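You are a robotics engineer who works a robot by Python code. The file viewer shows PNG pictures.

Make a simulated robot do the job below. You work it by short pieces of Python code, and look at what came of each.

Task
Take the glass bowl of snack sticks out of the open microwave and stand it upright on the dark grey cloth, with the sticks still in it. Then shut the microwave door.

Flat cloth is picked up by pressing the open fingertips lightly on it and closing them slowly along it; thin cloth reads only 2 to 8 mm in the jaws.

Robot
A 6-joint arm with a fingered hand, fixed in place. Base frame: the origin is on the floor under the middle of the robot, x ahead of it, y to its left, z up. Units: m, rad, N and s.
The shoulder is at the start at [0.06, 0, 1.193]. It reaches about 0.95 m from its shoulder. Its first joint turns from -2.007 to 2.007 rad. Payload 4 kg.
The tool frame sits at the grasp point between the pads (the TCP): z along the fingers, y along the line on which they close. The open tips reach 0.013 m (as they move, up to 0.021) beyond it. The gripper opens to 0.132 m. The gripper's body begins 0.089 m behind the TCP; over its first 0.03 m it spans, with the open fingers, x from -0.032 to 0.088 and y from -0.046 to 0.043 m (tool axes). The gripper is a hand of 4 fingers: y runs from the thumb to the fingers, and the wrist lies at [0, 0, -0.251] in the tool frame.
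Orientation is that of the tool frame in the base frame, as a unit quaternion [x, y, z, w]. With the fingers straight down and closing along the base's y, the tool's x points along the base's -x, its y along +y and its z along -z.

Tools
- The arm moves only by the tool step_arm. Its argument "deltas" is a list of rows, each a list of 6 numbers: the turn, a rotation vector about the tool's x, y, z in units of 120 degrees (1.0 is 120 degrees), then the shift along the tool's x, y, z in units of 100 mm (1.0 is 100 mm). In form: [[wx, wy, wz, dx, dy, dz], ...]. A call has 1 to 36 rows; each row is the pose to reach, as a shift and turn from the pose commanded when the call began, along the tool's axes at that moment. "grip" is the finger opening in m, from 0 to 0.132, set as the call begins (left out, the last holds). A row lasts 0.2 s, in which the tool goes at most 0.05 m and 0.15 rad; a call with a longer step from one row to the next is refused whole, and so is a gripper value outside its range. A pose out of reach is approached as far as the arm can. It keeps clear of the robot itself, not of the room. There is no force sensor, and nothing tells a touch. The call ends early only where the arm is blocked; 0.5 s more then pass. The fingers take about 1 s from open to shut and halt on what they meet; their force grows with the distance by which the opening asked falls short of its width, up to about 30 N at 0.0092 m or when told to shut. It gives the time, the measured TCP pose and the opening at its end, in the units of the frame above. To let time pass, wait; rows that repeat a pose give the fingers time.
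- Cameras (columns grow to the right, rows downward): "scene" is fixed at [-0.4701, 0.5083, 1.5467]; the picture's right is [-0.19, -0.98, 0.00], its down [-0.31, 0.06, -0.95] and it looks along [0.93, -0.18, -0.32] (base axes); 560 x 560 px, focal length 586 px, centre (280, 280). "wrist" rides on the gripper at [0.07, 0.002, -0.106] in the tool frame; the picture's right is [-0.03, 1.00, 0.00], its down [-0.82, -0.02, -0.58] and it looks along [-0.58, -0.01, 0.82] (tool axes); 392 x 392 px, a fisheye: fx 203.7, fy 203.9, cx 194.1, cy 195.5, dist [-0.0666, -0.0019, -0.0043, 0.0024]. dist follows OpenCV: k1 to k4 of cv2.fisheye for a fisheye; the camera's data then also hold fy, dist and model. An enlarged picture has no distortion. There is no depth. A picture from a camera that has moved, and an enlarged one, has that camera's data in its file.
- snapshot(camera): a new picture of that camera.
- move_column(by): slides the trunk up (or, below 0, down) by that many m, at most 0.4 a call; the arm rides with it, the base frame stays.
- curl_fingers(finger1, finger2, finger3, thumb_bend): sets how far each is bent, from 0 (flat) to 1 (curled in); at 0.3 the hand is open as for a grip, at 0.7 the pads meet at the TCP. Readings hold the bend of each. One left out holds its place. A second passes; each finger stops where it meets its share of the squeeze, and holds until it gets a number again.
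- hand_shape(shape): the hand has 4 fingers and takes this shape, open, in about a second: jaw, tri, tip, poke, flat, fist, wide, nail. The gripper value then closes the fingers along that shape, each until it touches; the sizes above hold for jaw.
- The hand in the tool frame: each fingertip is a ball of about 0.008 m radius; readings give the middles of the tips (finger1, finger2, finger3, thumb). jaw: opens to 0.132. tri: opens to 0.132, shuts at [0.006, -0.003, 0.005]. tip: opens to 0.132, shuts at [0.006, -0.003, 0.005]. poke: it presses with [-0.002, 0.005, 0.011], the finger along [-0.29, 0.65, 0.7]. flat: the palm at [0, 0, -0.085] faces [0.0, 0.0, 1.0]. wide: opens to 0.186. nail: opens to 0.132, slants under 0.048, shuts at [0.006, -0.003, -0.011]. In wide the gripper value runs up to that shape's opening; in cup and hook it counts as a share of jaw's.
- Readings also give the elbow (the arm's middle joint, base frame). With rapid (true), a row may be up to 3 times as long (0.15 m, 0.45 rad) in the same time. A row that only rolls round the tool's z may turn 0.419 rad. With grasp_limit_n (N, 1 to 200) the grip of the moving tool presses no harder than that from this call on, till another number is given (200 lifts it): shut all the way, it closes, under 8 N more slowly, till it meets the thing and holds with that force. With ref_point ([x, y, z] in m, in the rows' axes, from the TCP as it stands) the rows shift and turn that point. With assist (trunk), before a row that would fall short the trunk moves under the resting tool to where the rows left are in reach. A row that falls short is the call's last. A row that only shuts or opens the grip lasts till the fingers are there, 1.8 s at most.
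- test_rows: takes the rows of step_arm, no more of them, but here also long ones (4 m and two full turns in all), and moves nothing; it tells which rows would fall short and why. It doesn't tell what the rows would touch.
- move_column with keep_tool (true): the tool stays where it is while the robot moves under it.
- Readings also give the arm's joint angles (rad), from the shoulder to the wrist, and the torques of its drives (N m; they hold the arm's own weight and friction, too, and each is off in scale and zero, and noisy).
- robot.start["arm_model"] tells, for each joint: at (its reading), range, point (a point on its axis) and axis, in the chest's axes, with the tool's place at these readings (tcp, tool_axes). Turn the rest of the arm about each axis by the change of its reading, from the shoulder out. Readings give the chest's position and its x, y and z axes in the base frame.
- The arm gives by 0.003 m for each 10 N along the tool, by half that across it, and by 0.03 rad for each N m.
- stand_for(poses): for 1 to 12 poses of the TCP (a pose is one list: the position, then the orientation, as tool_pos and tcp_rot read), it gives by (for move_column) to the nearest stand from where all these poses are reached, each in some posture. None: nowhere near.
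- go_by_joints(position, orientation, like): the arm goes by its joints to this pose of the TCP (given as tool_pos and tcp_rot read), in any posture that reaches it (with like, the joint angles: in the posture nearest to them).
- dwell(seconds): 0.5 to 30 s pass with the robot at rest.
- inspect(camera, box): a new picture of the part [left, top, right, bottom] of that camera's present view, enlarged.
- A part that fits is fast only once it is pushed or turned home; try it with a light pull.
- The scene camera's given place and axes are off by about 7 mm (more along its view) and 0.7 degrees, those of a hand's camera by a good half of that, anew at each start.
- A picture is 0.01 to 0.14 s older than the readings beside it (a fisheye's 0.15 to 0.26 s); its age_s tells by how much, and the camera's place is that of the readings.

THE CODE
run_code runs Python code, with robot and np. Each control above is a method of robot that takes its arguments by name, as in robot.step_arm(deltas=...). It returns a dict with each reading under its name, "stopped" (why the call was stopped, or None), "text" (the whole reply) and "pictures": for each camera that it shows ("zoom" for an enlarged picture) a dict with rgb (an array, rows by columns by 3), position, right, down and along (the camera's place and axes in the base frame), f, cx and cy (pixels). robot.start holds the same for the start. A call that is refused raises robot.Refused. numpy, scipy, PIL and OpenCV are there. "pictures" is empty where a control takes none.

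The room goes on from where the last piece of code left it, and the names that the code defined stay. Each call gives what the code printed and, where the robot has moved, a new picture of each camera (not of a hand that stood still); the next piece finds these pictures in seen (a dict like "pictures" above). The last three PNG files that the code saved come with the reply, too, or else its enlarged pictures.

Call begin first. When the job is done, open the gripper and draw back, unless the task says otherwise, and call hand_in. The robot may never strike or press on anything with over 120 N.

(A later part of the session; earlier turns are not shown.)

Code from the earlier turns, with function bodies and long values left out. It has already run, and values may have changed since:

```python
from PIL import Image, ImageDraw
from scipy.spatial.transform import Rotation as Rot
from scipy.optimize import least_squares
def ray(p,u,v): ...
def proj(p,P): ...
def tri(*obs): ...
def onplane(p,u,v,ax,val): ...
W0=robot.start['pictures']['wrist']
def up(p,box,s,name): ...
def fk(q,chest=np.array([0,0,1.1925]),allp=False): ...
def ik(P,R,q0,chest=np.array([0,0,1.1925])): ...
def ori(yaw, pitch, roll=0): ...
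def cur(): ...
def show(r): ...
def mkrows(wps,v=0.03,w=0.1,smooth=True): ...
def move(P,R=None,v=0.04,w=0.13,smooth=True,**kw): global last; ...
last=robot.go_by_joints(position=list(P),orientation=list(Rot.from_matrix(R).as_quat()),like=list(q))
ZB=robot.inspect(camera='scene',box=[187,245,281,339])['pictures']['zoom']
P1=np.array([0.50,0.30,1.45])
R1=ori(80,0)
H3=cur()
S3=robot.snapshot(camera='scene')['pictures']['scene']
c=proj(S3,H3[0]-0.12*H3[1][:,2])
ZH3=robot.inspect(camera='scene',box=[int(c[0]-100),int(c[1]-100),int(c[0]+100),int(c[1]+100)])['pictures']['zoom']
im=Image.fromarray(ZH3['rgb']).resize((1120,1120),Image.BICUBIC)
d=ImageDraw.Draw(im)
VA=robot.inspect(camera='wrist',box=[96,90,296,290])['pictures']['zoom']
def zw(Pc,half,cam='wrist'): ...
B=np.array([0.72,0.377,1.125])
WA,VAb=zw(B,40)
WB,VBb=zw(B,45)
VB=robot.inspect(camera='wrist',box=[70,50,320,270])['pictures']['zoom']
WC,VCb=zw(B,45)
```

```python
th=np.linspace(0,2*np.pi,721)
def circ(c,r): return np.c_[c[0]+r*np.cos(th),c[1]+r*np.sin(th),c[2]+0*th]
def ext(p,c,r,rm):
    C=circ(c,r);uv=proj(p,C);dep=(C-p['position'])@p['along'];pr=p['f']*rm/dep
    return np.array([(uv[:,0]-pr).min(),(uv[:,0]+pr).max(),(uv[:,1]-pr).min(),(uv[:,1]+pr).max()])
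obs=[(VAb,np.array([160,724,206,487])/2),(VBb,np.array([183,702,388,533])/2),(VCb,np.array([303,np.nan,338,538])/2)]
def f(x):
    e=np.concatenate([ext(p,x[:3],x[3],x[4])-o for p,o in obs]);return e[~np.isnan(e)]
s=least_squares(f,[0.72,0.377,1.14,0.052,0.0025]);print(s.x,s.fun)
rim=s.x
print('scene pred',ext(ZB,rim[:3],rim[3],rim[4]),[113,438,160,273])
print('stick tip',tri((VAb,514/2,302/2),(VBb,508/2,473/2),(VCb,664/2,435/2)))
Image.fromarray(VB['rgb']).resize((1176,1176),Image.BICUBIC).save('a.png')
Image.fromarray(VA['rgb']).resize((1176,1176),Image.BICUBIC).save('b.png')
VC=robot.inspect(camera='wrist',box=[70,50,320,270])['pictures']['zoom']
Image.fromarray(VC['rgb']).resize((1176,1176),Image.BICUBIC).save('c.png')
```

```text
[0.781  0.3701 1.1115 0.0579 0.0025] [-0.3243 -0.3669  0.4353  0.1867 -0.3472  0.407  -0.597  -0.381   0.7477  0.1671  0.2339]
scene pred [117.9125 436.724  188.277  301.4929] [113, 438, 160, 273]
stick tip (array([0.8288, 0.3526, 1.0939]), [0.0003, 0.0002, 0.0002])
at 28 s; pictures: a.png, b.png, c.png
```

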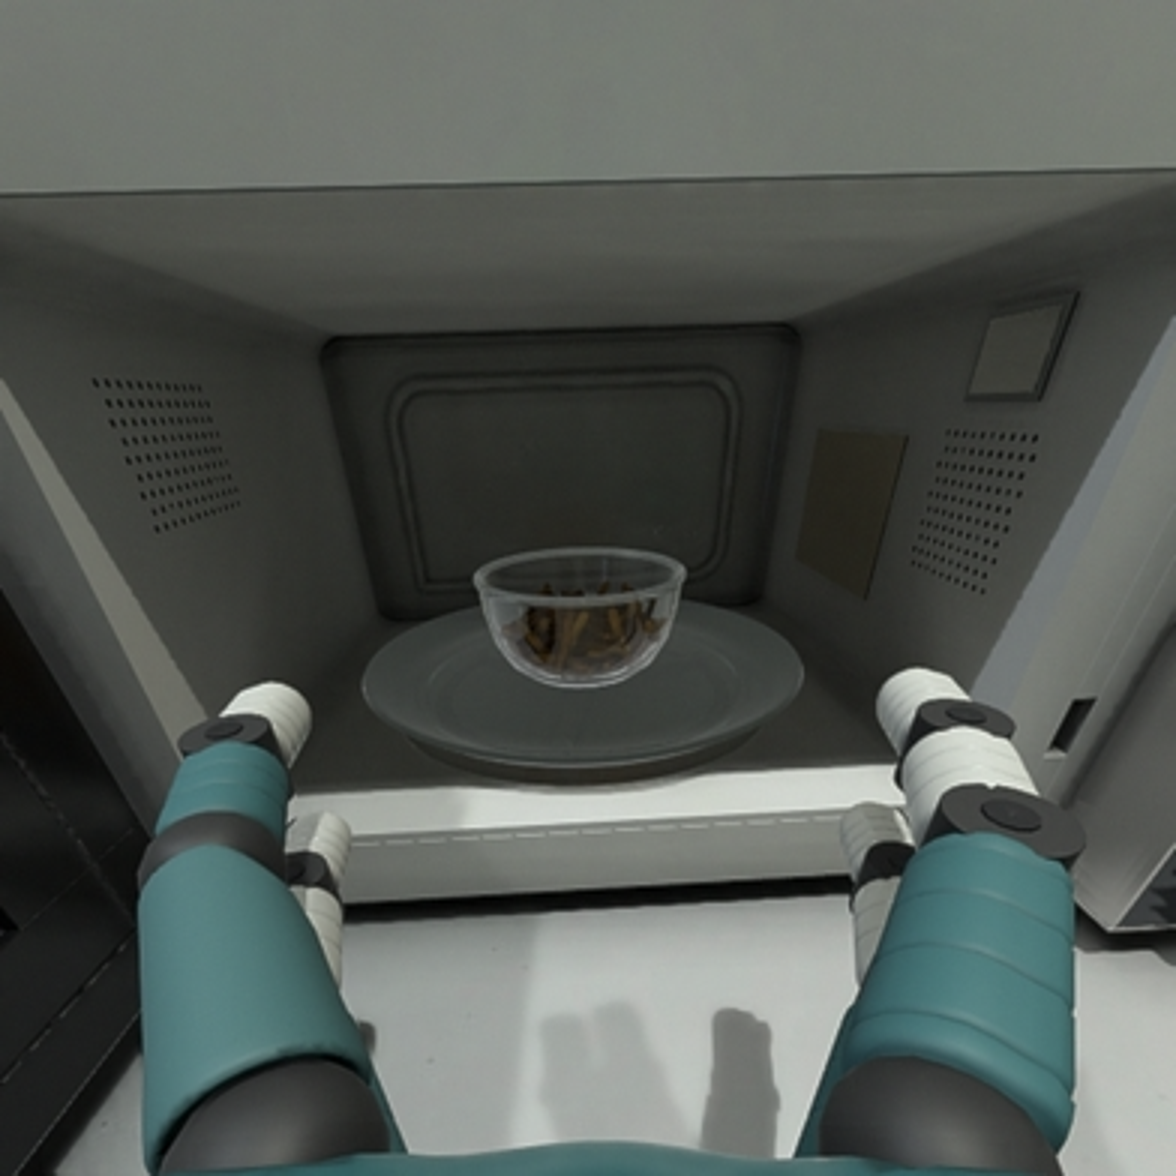

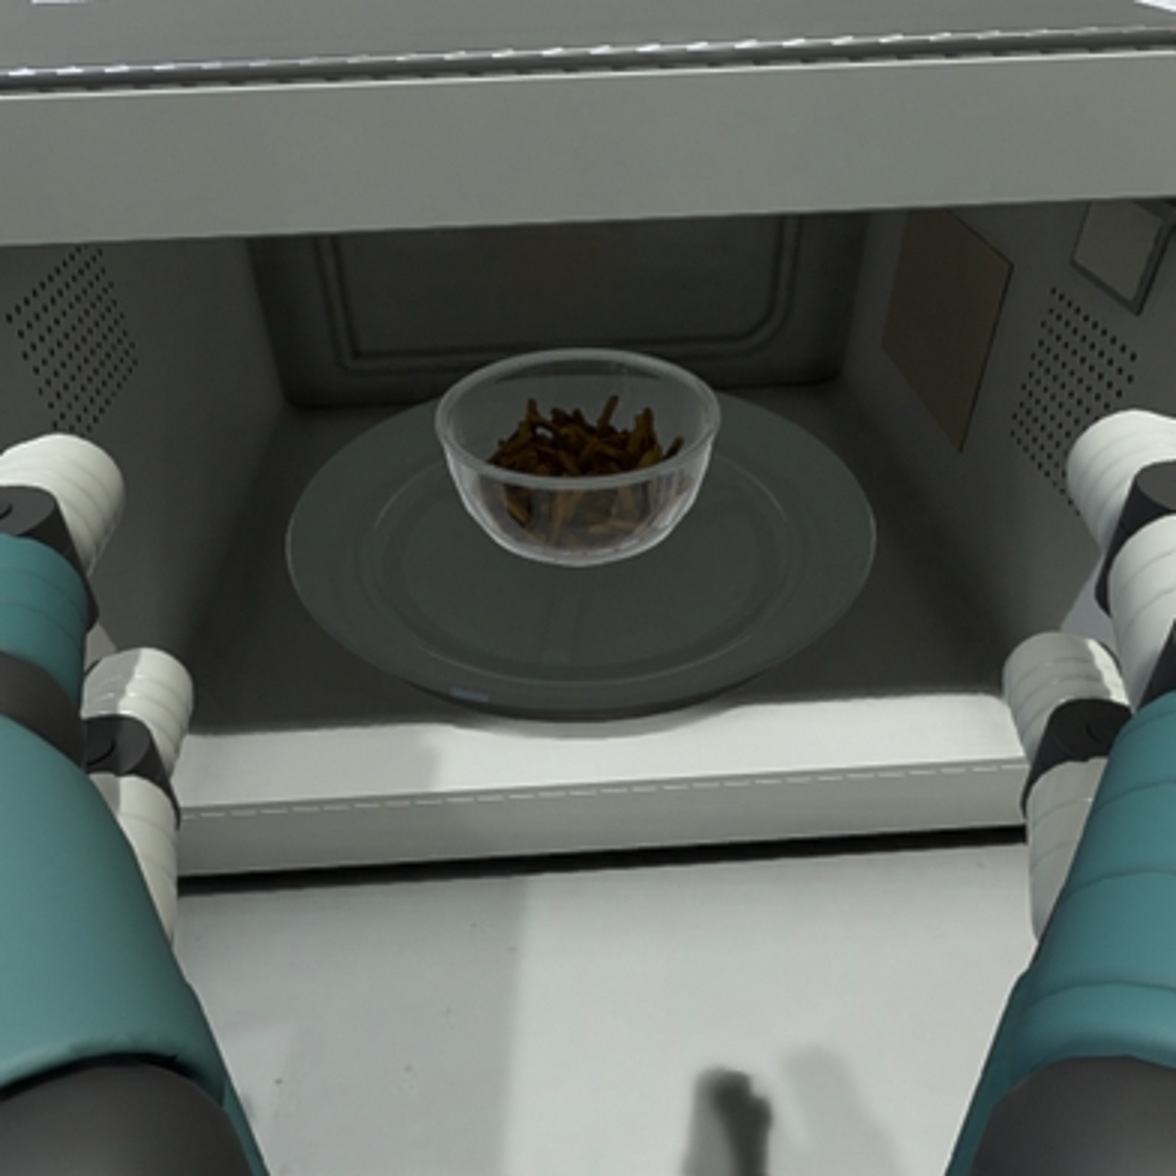

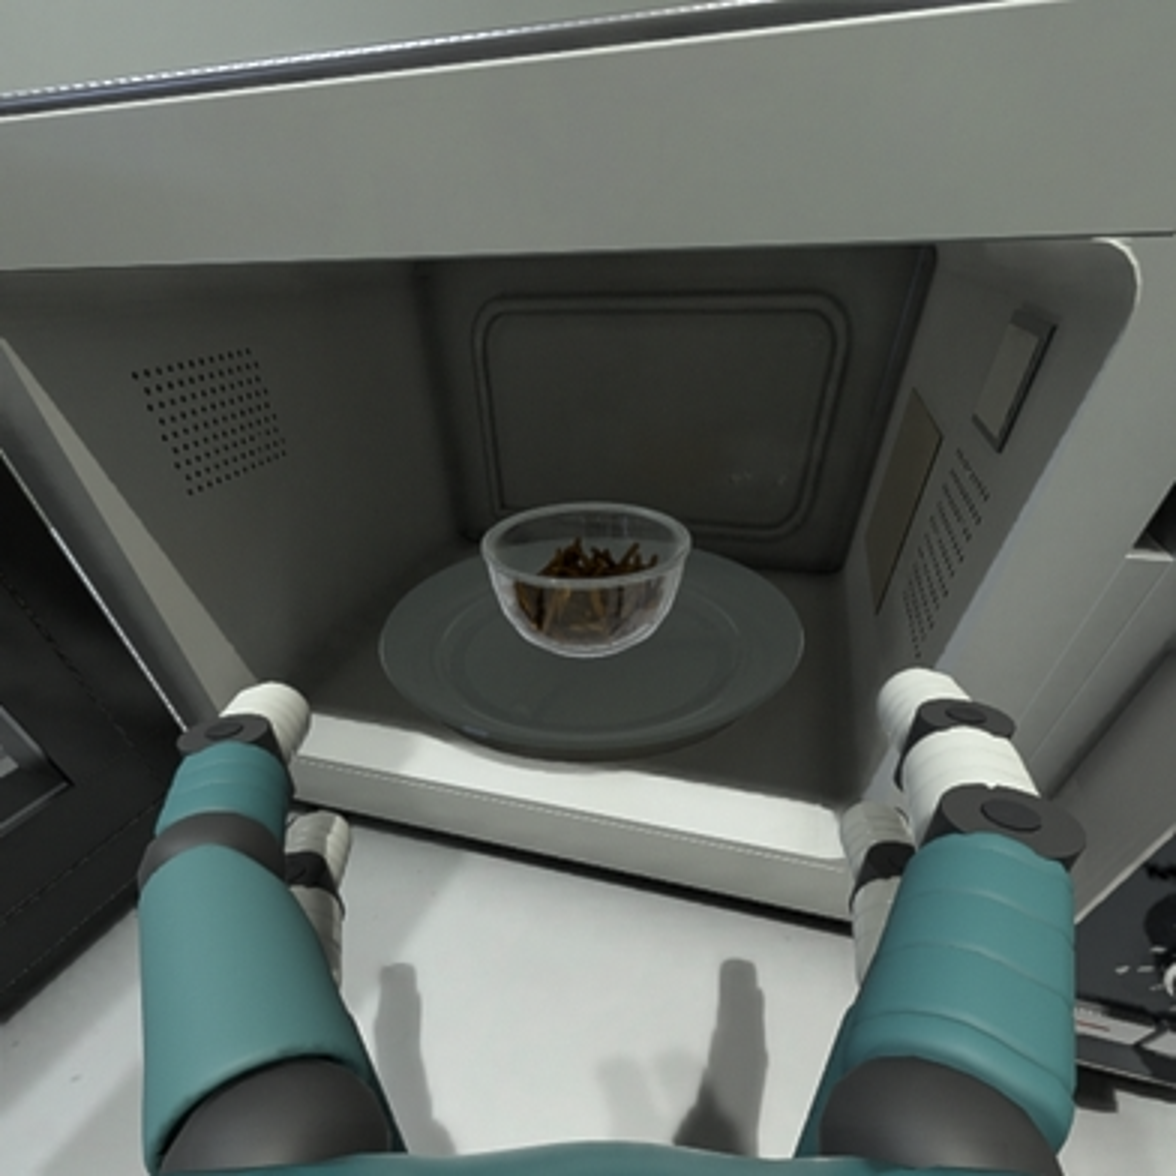

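```python
def fitline(ob,x0):
    # horizontal line: x = a + b*(y-0.37), z = c
    def f(x):
        e=[]
        for p,u,v in ob:
            o,d=ray(p,u/3,v/3);L=np.array([x[1],1,0]);n=np.cross(d,L);n/=np.linalg.norm(n)
            e.append(n@(np.array([x[0],0.37,x[2]])-o))
        return e
    s=least_squares(f,x0);return s.x,s.fun
print('cav top',*fitline([(VB,0,197),(VB,1176,170),(VA,0,246),(VA,1176,197),(VC,0,269),(VC,1080,238)],[.6,0,1.24]))
print('cav floor',*fitline([(VB,360,843),(VB,830,817),(VA,190,815),(VA,1020,765),(VC,310,762),(VC,830,868)],[.6,0,1.05]))
print('body bot',*fitline([(VB,350,903),(VB,845,876),(VA,185,877),(VA,1020,826),(VC,300,803),(VC,845,918)],[.6,0,1.05]))
print('body top',*fitline([(VA,0,97),(VA,1176,50),(VC,0,120),(VC,1040,0)],[.6,0,1.27]))
obs2=[(VB,np.array([362,805,np.nan,765])/3),(VA,np.array([286,876,np.nan,710])/3),(VC,np.array([379,804,np.nan,745])/3)]
def f(x):
    e=np.concatenate([ext(p,x[:3],x[3],0.001)-o for p,o in obs2]);return e[~np.isnan(e)]
s=least_squares(f,[0.76,0.37,1.07,0.13]);print('plate',s.x,s.fun);plate=s.x
print('vent L',tri((VB,96/3,383/3),(VC,135/3,376/3),(VA,9/3,317/3)))
print('mica corner',tri((VB,866/3,598/3),(VC,877/3,613/3),(VA,961/3,450/3)))
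print('lamp corner',tri((VB,1041/3,401/3),(VC,1001/3,451/3),(VA,1138/3,315/3)))
# bowl profile from silhouette : min radius per height
def prof(p,pts,sc):
    out=[]
    for z in np.arange(1.045,1.112,0.004):
        rr=[]
        for u,v in pts:
            Q=onplane(p,u/sc,v/sc,2,z);rr.append(np.hypot(*(Q[:2]-rim[:2])))
        out.append((z,min(rr)))
    return np.array(out)
def dens(pts):
    pts=np.array(pts,float);return np.concatenate([np.linspace(pts[i],pts[i+1],6) for i in range(len(pts)-1)])
pb=prof(VBb,dens([(196,495),(205,545),(220,590),(245,635),(280,678),(335,712),(385,725),(440,731),(500,725),(555,708),(610,672),(645,625),(668,575),(683,525),(689,485)]),2)
pa=prof(VAb,dens([(180,405),(192,455),(215,510),(245,552),(290,592),(360,623),(440,635),(520,623),(595,592),(645,548),(675,505),(697,450),(708,400)]),2)
print(np.c_[pb,pa[:,1]])
```

```text
cav top [ 0.6365 -0.0569  1.2327] [ 0.     -0.0001  0.     -0.0001 -0.0001  0.0003]
cav floor [ 0.6349 -0.0537  1.0382] [-0.0001  0.0001  0.0002 -0.0003 -0.0002  0.0002]
body bot [ 0.6345 -0.0573  1.0029] [-0.0008  0.001  -0.0002  0.0006  0.0007 -0.0013]
body top [ 0.6384 -0.0629  1.2613] [ 0.0003 -0.0003  0.0003 -0.0003]
plate [0.7846 0.3699 1.063  0.1315] [ 0.0137 -0.0364 -0.783  -0.0557 -0.311  -0.3224 -0.0693  0.2042  1.3457]
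vent L (array([0.6718, 0.5261, 1.2   ]), [0.0003, 0.0004, 0.0003])
mica corner (array([0.7672, 0.2086, 1.0967]), [0.0006, 0.0005, 0.0007])
lamp corner (array([0.6873, 0.2041, 1.1869]), [0.0007, 0.0006, 0.0006])
[[1.045  0.0097 0.0193]
 [1.049  0.0186 0.0245]
 [1.053  0.0275 0.0297]
 [1.057  0.0357 0.0351]
 [1.061  0.0408 0.0403]
 [1.065  0.045  0.0446]
 [1.069  0.0475 0.048 ]
 [1.073  0.0501 0.0506]
 [1.077  0.0517 0.0524]
 [1.081  0.0533 0.054 ]
 [1.085  0.0548 0.055 ]
 [1.089  0.0556 0.0559]
 [1.093  0.0566 0.0566]
 [1.097  0.0573 0.057 ]
 [1.101  0.0576 0.0574]
 [1.105  0.0579 0.0581]
 [1.109  0.0599 0.0596]]
at 28 s; pictures: none, as the robot has not moved
```

```python
P,R=cur()
print(R.T@(VC['position']-P))
im=Image.fromarray(VC['rgb']).resize((1176,1176),Image.BICUBIC);d=ImageDraw.Draw(im)
def ballcirc(p,C,r):
    v=C-p['position'];v/=np.linalg.norm(v);a=np.cross(v,[0.3,0.2,1]);a/=np.linalg.norm(a);b=np.cross(v,a)
    return proj(p,C+r*(np.outer(np.cos(th[::12]),a)+np.outer(np.sin(th[::12]),b)))
for t in last['fingertips']:
    uv=(ballcirc(VC,P+R@np.array(t),0.008))*3
    d.line([tuple(x) for x in uv],fill=(255,0,0))
im.crop((150,620,1050,920)).resize((1800,600),Image.BICUBIC).save('a.png')
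```

```text
[ 0.0679  0.0028 -0.1067]
at 28 s; pictures: a.png
```

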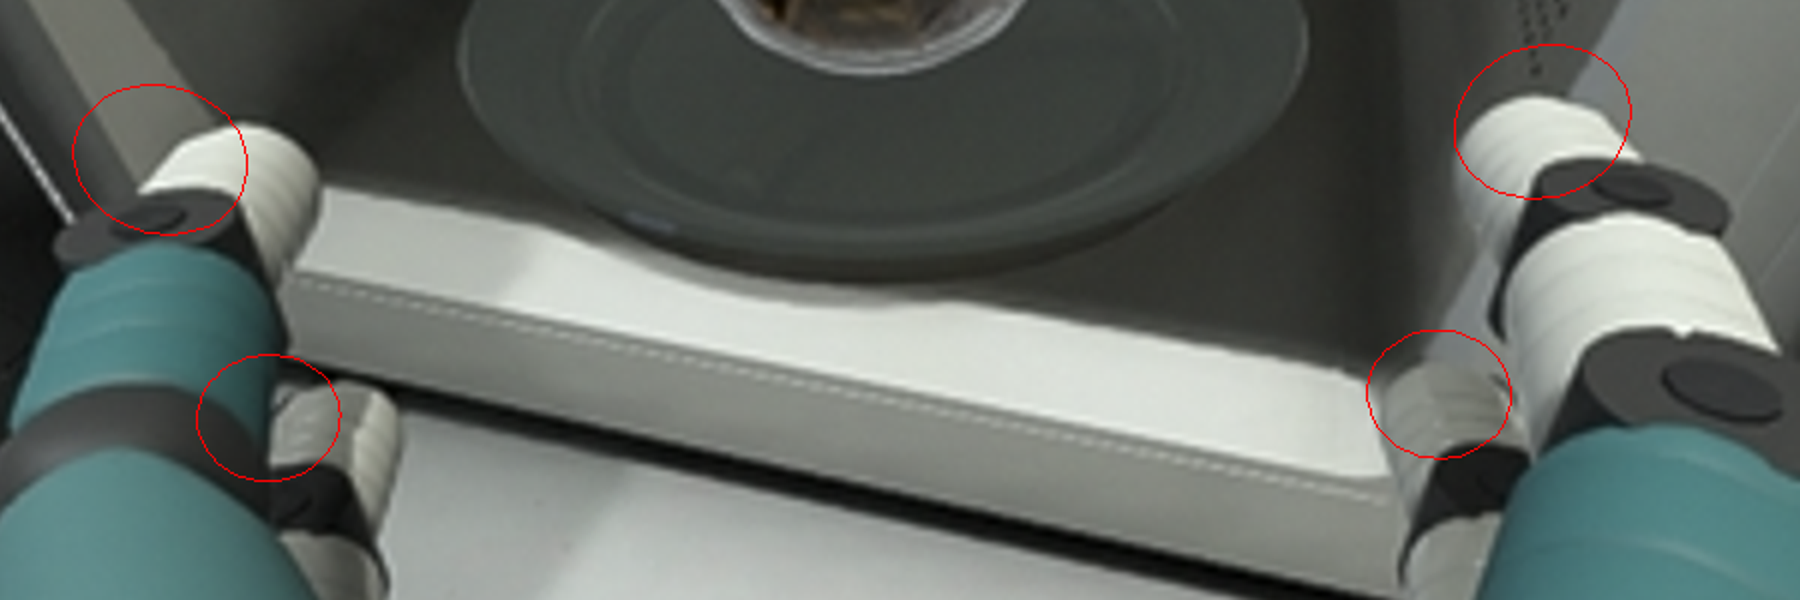

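```python
Cn=np.array([0.07,0.002,-0.106])
Rc=R.T@np.c_[VC['right'],VC['down'],VC['along']]
Rc0=Rot.from_quat(robot.start['tcp_rot']).as_matrix().T@np.c_[W0['right'],W0['down'],W0['along']]
print(Rc,Rc0)
Rc=Rot.from_matrix([Rc,Rc0]).mean().as_matrix()
tips={'UL':[0.018,-0.074,0.005],'UR':[0.018,0.074,0.005],'LL':[-0.018,-0.074,0.005],'LR':[-0.018,0.074,0.005]}
sil=[('UL',245,123),('UL',319,190),('UL',295,140),('UR',1535,96),('UR',1456,170),('UR',1480,115),('LL',350,381),('LL',404,430),('LL',388,392),('LR',1430,365),('LR',1378,410),('LR',1393,378)]
def f(x):
    Rr=Rot.from_rotvec(x[3:6]).as_matrix()@Rc;o=Cn+x[:3];e=[]
    for k,u,v in sil:
        u=(u/2+150)/3;v=(v/2+620)/3
        d=Rr@np.array([(u-VC['cx'])/VC['f'],(v-VC['cy'])/VC['f'],1]);d/=np.linalg.norm(d)
        e.append((np.linalg.norm(np.cross(np.array(tips[k])-o,d))-x[6])/0.0005)
    return np.r_[e,x[:3]/0.003,x[3:6]/0.005,(x[6]-0.008)/0.0005]
s=least_squares(f,np.r_[np.zeros(6),0.008]);print(s.x,s.fun);cal=s.x
def fixw(p):
    q=dict(p);M=np.c_[p['right'],p['down'],p['along']];Rt=M@Rc.T
    q['position']=p['position']+Rt@cal[:3];M2=Rt@Rot.from_rotvec(cal[3:6]).as_matrix()@Rc
    q['right'],q['down'],q['along']=M2.T;return q
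def allfit():
    def f(x):
        e=np.concatenate([ext(fixw(p),x[:3],x[3],x[4])-o for p,o in obs]);return e[~np.isnan(e)]
    s=least_squares(f,[0.78,0.377,1.11,0.052,0.0025]);print('rim',s.x,s.fun);rim=s.x
    a,b,c=fixw(VA),fixw(VB),fixw(VC)
    print('cav top',*fitline([(b,0,197),(b,1176,170),(a,0,246),(a,1176,197),(c,0,269),(c,1080,238)],[.6,0,1.24]))
    print('cav floor',*fitline([(b,360,843),(b,830,817),(a,190,815),(a,1020,765),(c,310,762),(c,830,868)],[.6,0,1.05]))
    def f(x):
        e=np.concatenate([ext(fixw(p),x[:3],x[3],0.001)-o for p,o in obs2]);return e[~np.isnan(e)]
    s=least_squares(f,[0.76,0.37,1.07,0.13]);print('plate',s.x,s.fun)
    return rim,s.x
rim,plate=allfit()
```

```text
[[-0.0241 -0.8178 -0.5752]
 [ 0.9998 -0.02   -0.0138]
 [-0.0003 -0.5752  0.818 ]] [[-0.0273 -0.8171 -0.576 ]
 [ 0.9996 -0.0219 -0.0161]
 [ 0.0004 -0.5762  0.8173]]
[ 0.0054 -0.0029 -0.0055  0.0034  0.001  -0.0015  0.0083] [ 0.0648 -0.8196  0.6835 -0.1529 -0.3716  0.8978 -0.8833  0.5057  1.2431 -1.5629  0.4724  0.5557  1.8029 -0.9748 -1.8382  0.6778  0.1986 -0.2934
  0.6327]
rim [0.779  0.3741 1.1165 0.0582 0.0027] [-0.3048 -0.1626  0.0088 -0.1174 -0.0931  0.1233 -0.6562 -0.4265  0.3769  0.6859  0.5891]
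cav top [ 0.6323 -0.0602  1.2388] [ 0.0004 -0.0001  0.0003 -0.0001 -0.0003 -0.0001]
cav floor [ 0.6324 -0.0581  1.0416] [-0.0001  0.0001  0.0001 -0.0004 -0.0001  0.0004]
plate [0.7836 0.3738 1.0669 0.1331] [ 0.0915 -0.1272 -0.7855 -0.2106 -0.055  -0.3168  0.0699 -0.0195  1.3215]
at 28 s; pictures: none, as the robot has not moved
```

```python
Rg=ori(3.3,15)
move([0.56,0.361,1.125],Rg)
hold=[[0]*6]*4
last=robot.step_arm(deltas=hold,grip=0.114);print('jaw .114',last['fingertips'],last['bend'])
last=robot.step_arm(deltas=hold,grip=0.095);print('jaw .095',last['fingertips'],last['bend'])
last=robot.hand_shape(shape='wide');print('wide',last['fingertips'],last['bend'],last['gripper_width'])
last=robot.step_arm(deltas=hold,grip=0.114);print('wide .114',last['fingertips'],last['bend'],last['gripper_width'])
last=robot.step_arm(deltas=hold,grip=0.15);print('wide .15',last['fingertips'],last['bend'],last['gripper_width'])
show(last)
```

```text
t 29.2 P [0.5579 0.3601 1.1228] yaw 3.0 pitch 15.0 yz 0.000 w 0.1319 stop None q [-0.934, 0.738, 0.0, 2.042, 0.997, -1.093, 1.257]
jaw .114 [[0.0174, 0.0647, 0.0045], [-0.0183, 0.065, 0.0044], [-0.0179, -0.0646, 0.0043], [0.0176, -0.0656, 0.0042]] [0.36, 0.36, 0.36, 0.37]
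jaw .095 [[0.0182, 0.0552, 0.0056], [-0.0182, 0.0547, 0.0053], [-0.0177, -0.0552, 0.0046], [0.0182, -0.0559, 0.0053]] [0.41, 0.42, 0.41, 0.42]
wide [[0.0176, 0.1018, -0.0121], [-0.0183, 0.1026, -0.0116], [-0.0176, -0.1017, -0.0114], [0.0179, -0.0984, -0.0119]] [0.03, 0.03, 0.03, 0.0] 0.1739
wide .114 [[0.0183, 0.0631, 0.0056], [-0.0171, 0.0653, 0.0053], [-0.018, -0.0647, 0.0049], [0.0181, -0.0649, 0.0051]] [0.36, 0.36, 0.36, 0.36] 0.1128
wide .15 [[0.018, 0.083, 0.0004], [-0.0173, 0.0823, 0.0001], [-0.0177, -0.0827, 0.0011], [0.0185, -0.0825, 0.0001]] [0.22, 0.22, 0.22, 0.19] 0.1468
t 37.9 P [0.5583 0.3602 1.1231] yaw 3.0 pitch 15.0 yz 0.000 w 0.1468 stop None q [-0.934, 0.738, 0.0, 2.042, 0.995, -1.093, 1.258]
at 38 s; pictures: scene, wrist
```

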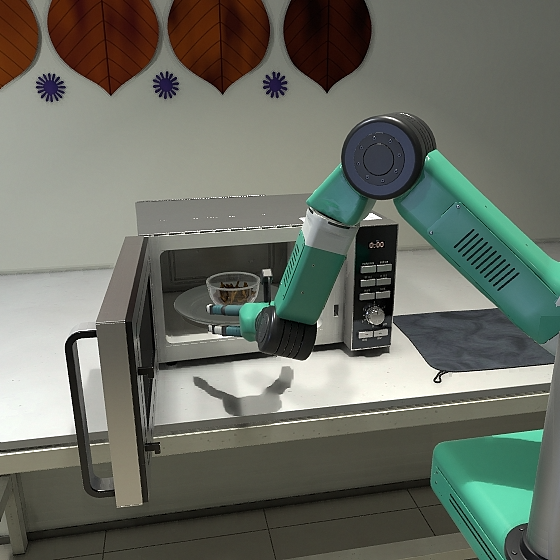

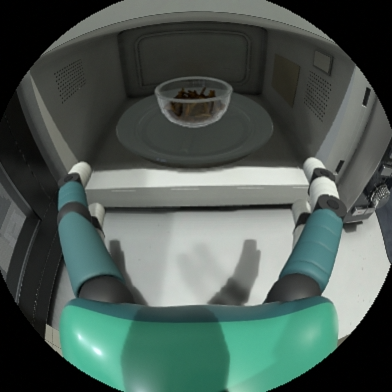

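```python
cmd=[np.array([0.5585,0.3603,1.1235]),ori(3.1,15)]
def cur(): return cmd[0].copy(),cmd[1].copy()
def meas(): return np.array(last['tool_pos']),Rot.from_quat(last['tcp_rot']).as_matrix()
def move(P,R=None,v=0.04,w=0.13,smooth=True,blend=0.3,**kw):
    global last
    if R is None: R=cur()[1]
    P=np.array(P,float)
    rows=mkrows([(P,R)],v,w,smooth)
    assert len(rows)<=36,len(rows)
    last=robot.step_arm(deltas=rows,**kw);show(last)
    Pm,Rm=meas()
    if last['stopped'] or np.linalg.norm(Pm-P)>0.006:
        print('!! off',Pm-P,last['text'][:400]);blend=1
    cmd[0]=P+blend*(Pm-P);cmd[1]=R@Rot.from_rotvec(blend*Rot.from_matrix(R.T@Rm).as_rotvec()).as_matrix()
    return last
move([0.685,0.3685,1.104],Rg,v=0.02)
robot.dwell(seconds=0.5)
WD,VDb=zw(np.array([0.779,0.374,1.10]),75)
p=fixw(VDb)
im=Image.fromarray(VDb['rgb']).resize((1176,1176),Image.BICUBIC);d=ImageDraw.Draw(im)
for c,r_ in [(rim[:3],rim[3]+rim[4]),(plate[:3],plate[3]),([rim[0],rim[1],1.058],0.032)]:
    for x in proj(p,circ(c,r_))[::8]*3: d.ellipse([x[0]-1.5,x[1]-1.5,x[0]+1.5,x[1]+1.5],fill=(255,0,0))
im.save('a.png');print(ext(p,rim[:3],rim[3],rim[4])*3)
```

```text
t 40.4 P [0.6851 0.3688 1.1051] yaw 3.3 pitch 15.2 yz 0.002 w 0.1468 stop None q [-0.745, 0.908, 0.0, 1.672, 0.89, -0.902, 1.124]
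[247.3299 983.2853 534.1661 911.9593]
at 41 s; pictures: scene, wrist, a.png
```

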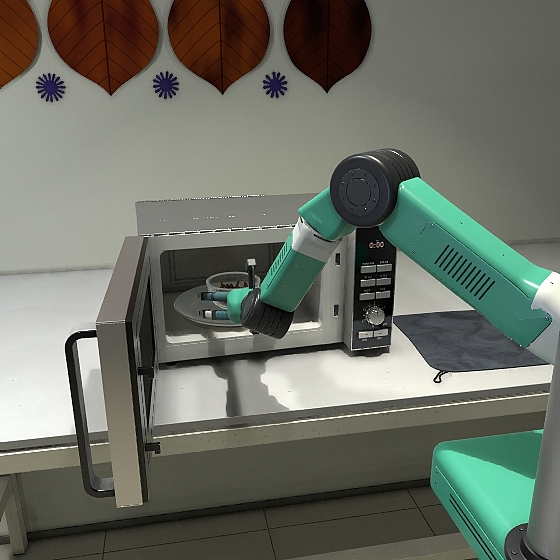

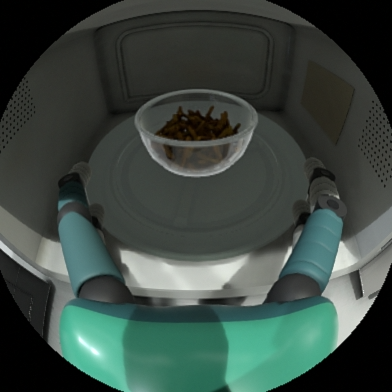

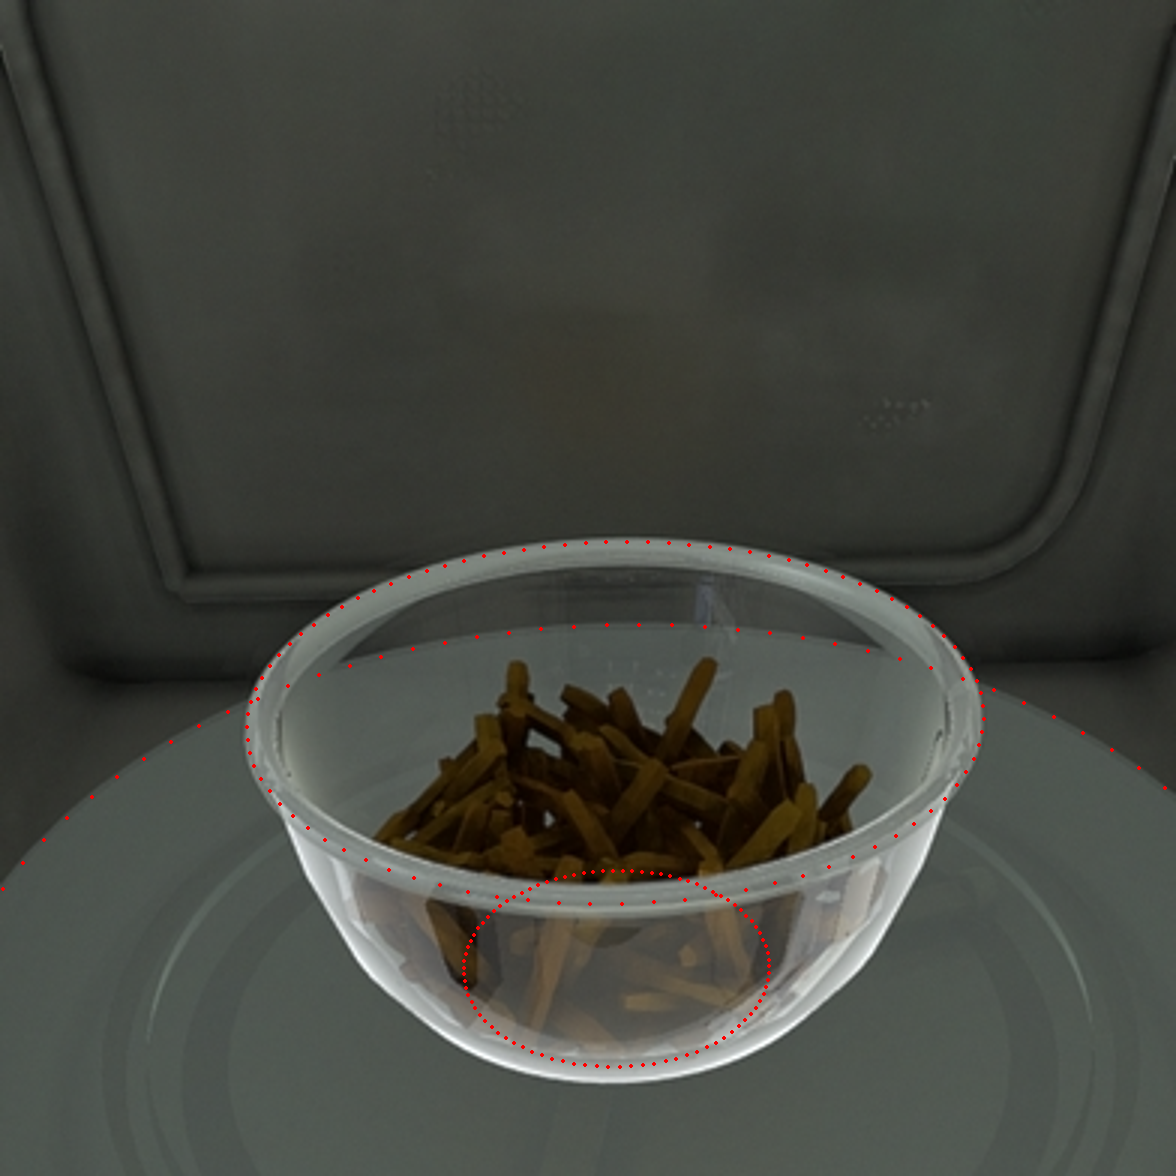

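```python
move([0.73,0.3712,1.099],Rg,v=0.012)
move([0.781,0.3741,1.092],Rg,v=0.01)
robot.dwell(seconds=0.5)
VE=robot.inspect(camera='wrist',box=[40,70,352,330])['pictures']['zoom']
p=fixw(VE)
im=Image.fromarray(np.clip(VE['rgb']*1.6,0,255).astype('uint8')).resize((1176,1176),Image.BICUBIC);d=ImageDraw.Draw(im)
for c,r_ in [(rim[:3],rim[3]+rim[4])]:
    for x in proj(p,circ(c,r_))[::8]*3: d.ellipse([x[0]-1.5,x[1]-1.5,x[0]+1.5,x[1]+1.5],fill=(255,0,0))
im.save('a.png')
z=robot.inspect(camera='scene',box=[170,225,290,345])['pictures']['zoom'];Image.fromarray(z['rgb']).save('b.png')
print(last['joint torques'])
```

```text
t 42.5 P [0.731  0.3691 1.0986] yaw 3.5 pitch 15.0 yz 0.002 w 0.1468 stop None q [-0.693, 0.979, 0.0, 1.508, 0.892, -0.822, 1.056]
t 44.6 P [0.7821 0.3738 1.092 ] yaw 3.5 pitch 15.0 yz 0.002 w 0.1468 stop None q [-0.644, 1.079, 0.0, 1.283, 0.939, -0.719, 0.939]
[-0.65, -24.22, -0.28, -6.37, -0.31, -0.76, 0.03]
at 45 s; pictures: scene, wrist, a.png, b.png
```

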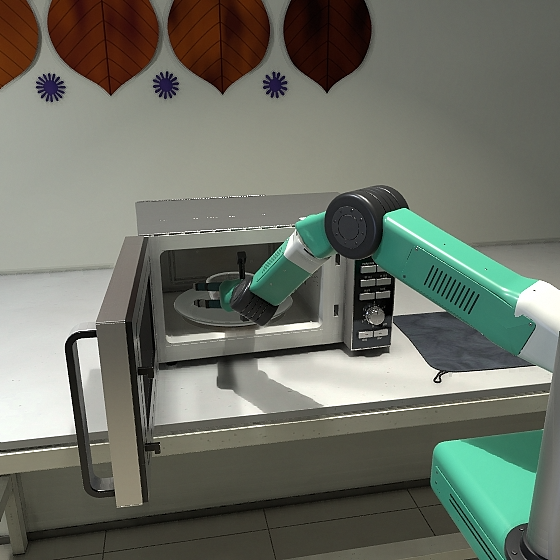

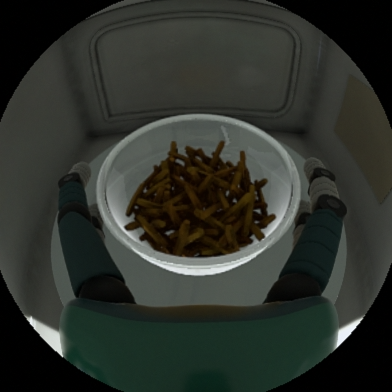

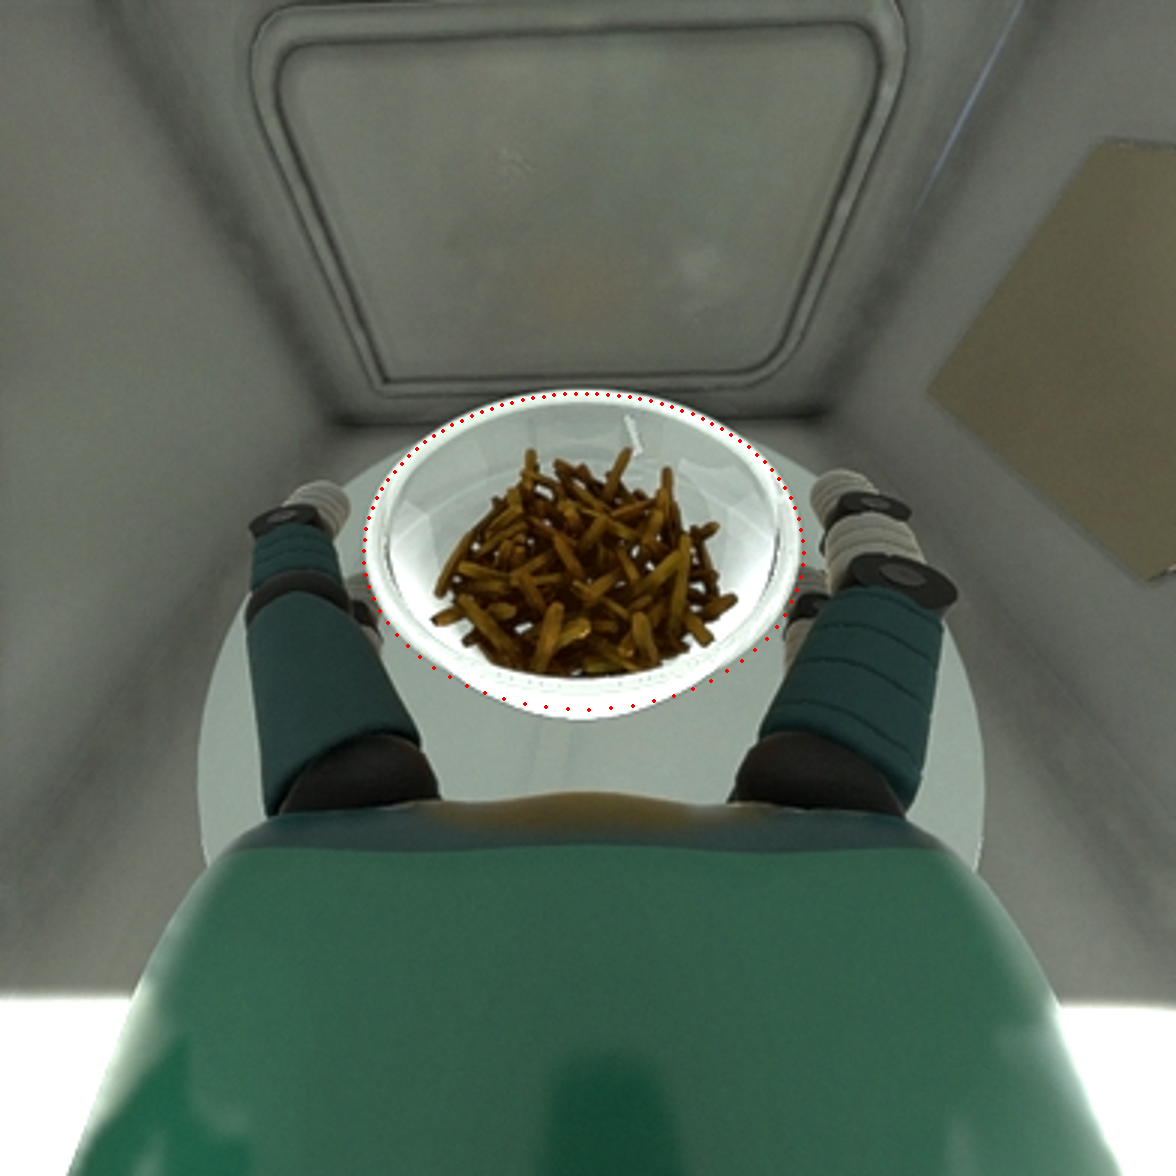

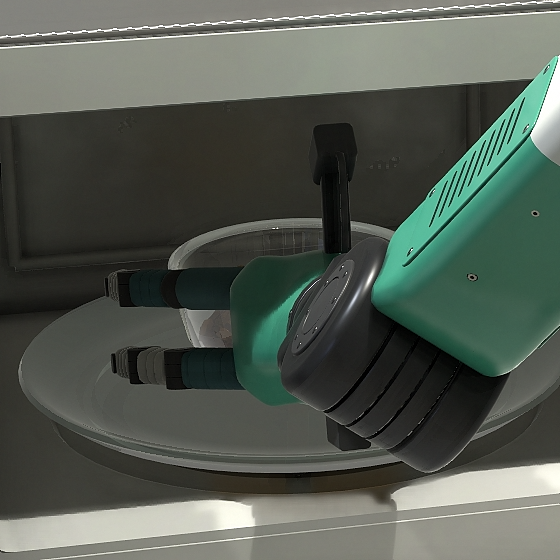

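```python
def fing(): print('tips',last['fingertips'],'bend',last['bend'],'w',last['gripper_width'],'tq',last['joint torques'])
last=robot.step_arm(deltas=[[0]*6]*3,grip=0.128,grasp_limit_n=7);fing()
last=robot.step_arm(deltas=[[0]*6]*12,grip=0.0,grasp_limit_n=7);fing();show(last)
def look(name='a.png',pts=None):
    v=robot.inspect(camera='wrist',box=[70,80,322,310])['pictures']['zoom']
    im=Image.fromarray(v['rgb']).resize((1176,1176),Image.BICUBIC);d=ImageDraw.Draw(im)
    if pts is not None:
        for x in proj(fixw(v),pts)[::8]*3: d.ellipse([x[0]-1.5,x[1]-1.5,x[0]+1.5,x[1]+1.5],fill=(255,0,0))
    im.save(name);return v
VF=look(pts=circ(rim[:3],rim[3]+rim[4]))
z=robot.inspect(camera='scene',box=[170,225,290,345])['pictures']['zoom'];Image.fromarray(z['rgb']).save('b.png')
```

```text
tips [[0.0181, 0.072, 0.0049], [-0.0184, 0.072, 0.0046], [-0.0175, -0.0717, 0.0048], [0.0177, -0.0712, 0.005]] bend [0.31, 0.31, 0.31, 0.32] w 0.1265 tq [-0.1, -24.65, -0.26, -6.22, -0.39, -0.87, 0.07]
tips [[0.0178, 0.063, 0.0059], [-0.0181, 0.0533, 0.0049], [-0.0178, -0.0534, 0.0057], [0.0176, -0.0652, 0.0052]] bend [0.37, 0.43, 0.43, 0.38] w 0.1012 tq [0.05, -25.9, -0.26, -6.85, -0.52, -1.18, 0.1]
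t 50.0 P [0.781 0.375 1.092] yaw 3.5 pitch 15.0 yz 0.002 w 0.1012 stop None q [-0.644, 1.079, 0.0, 1.281, 0.941, -0.719, 0.939]
at 50 s; pictures: scene, wrist, a.png, b.png
```

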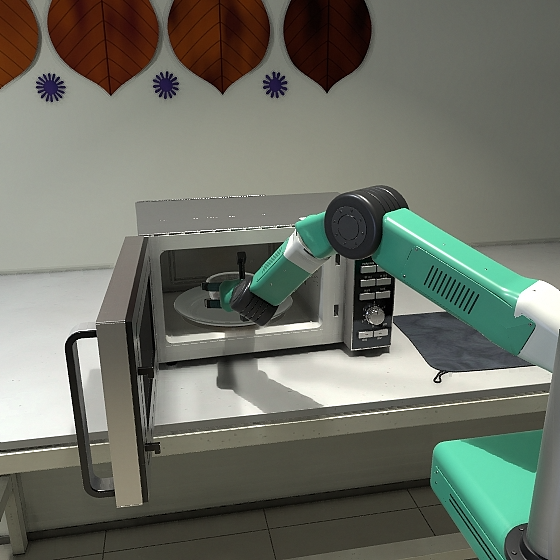

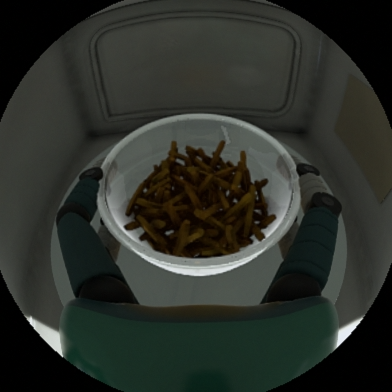

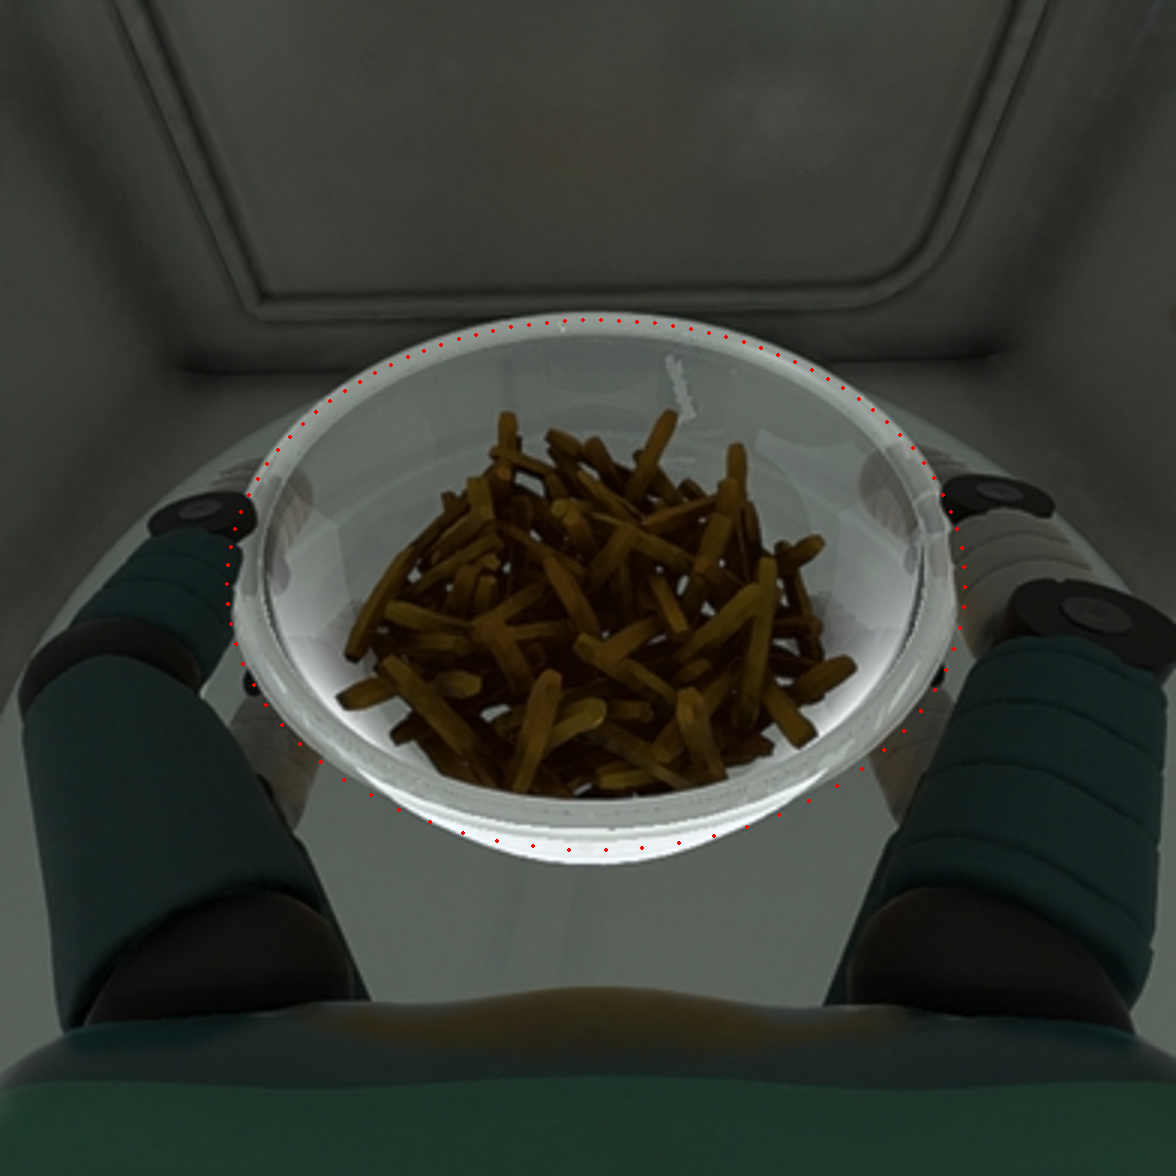

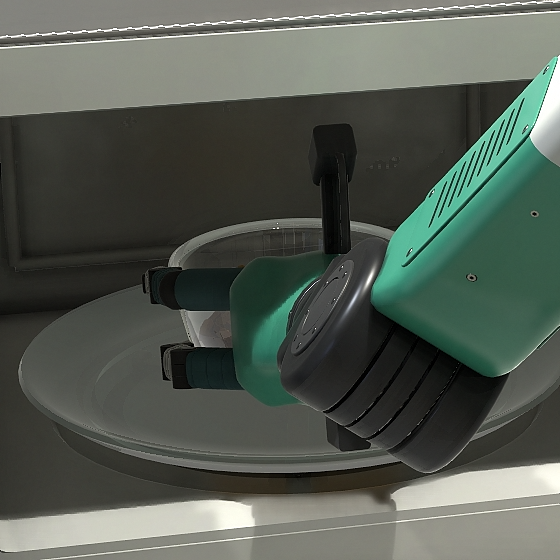

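```python
last=robot.step_arm(deltas=[[0]*6]*5,grip=0.0,grasp_limit_n=15);fing()
VG0=look('b.png')
move([0.779,0.374,1.104],Rg,v=0.003);fing()
robot.dwell(seconds=0.7)
VG=look('a.png')
z=robot.inspect(camera='scene',box=[170,225,290,345])['pictures']['zoom'];Image.fromarray(z['rgb']).save('c.png')
```

```text
tips [[0.0176, 0.0617, 0.0056], [-0.0173, 0.0524, 0.0052], [-0.0178, -0.0518, 0.0057], [0.019, -0.063, 0.0047]] bend [0.37, 0.43, 0.43, 0.38] w 0.0992 tq [-0.14, -26.44, -0.27, -7.13, -0.61, -1.29, 0.08]
t 52.7 P [0.7795 0.3743 1.1044] yaw 3.5 pitch 15.0 yz 0.002 w 0.0992 stop None q [-0.646, 1.052, 0.0, 1.295, 0.953, -0.714, 0.925]
tips [[0.0176, 0.0617, 0.0056], [-0.0173, 0.0524, 0.0052], [-0.0178, -0.0518, 0.0057], [0.019, -0.063, 0.0047]] bend [0.37, 0.43, 0.43, 0.38] w 0.0992 tq [-0.2, -26.08, -0.32, -7.03, -0.55, -1.22, 0.04]
at 53 s; pictures: scene, wrist, b.png, a.png, c.png
```

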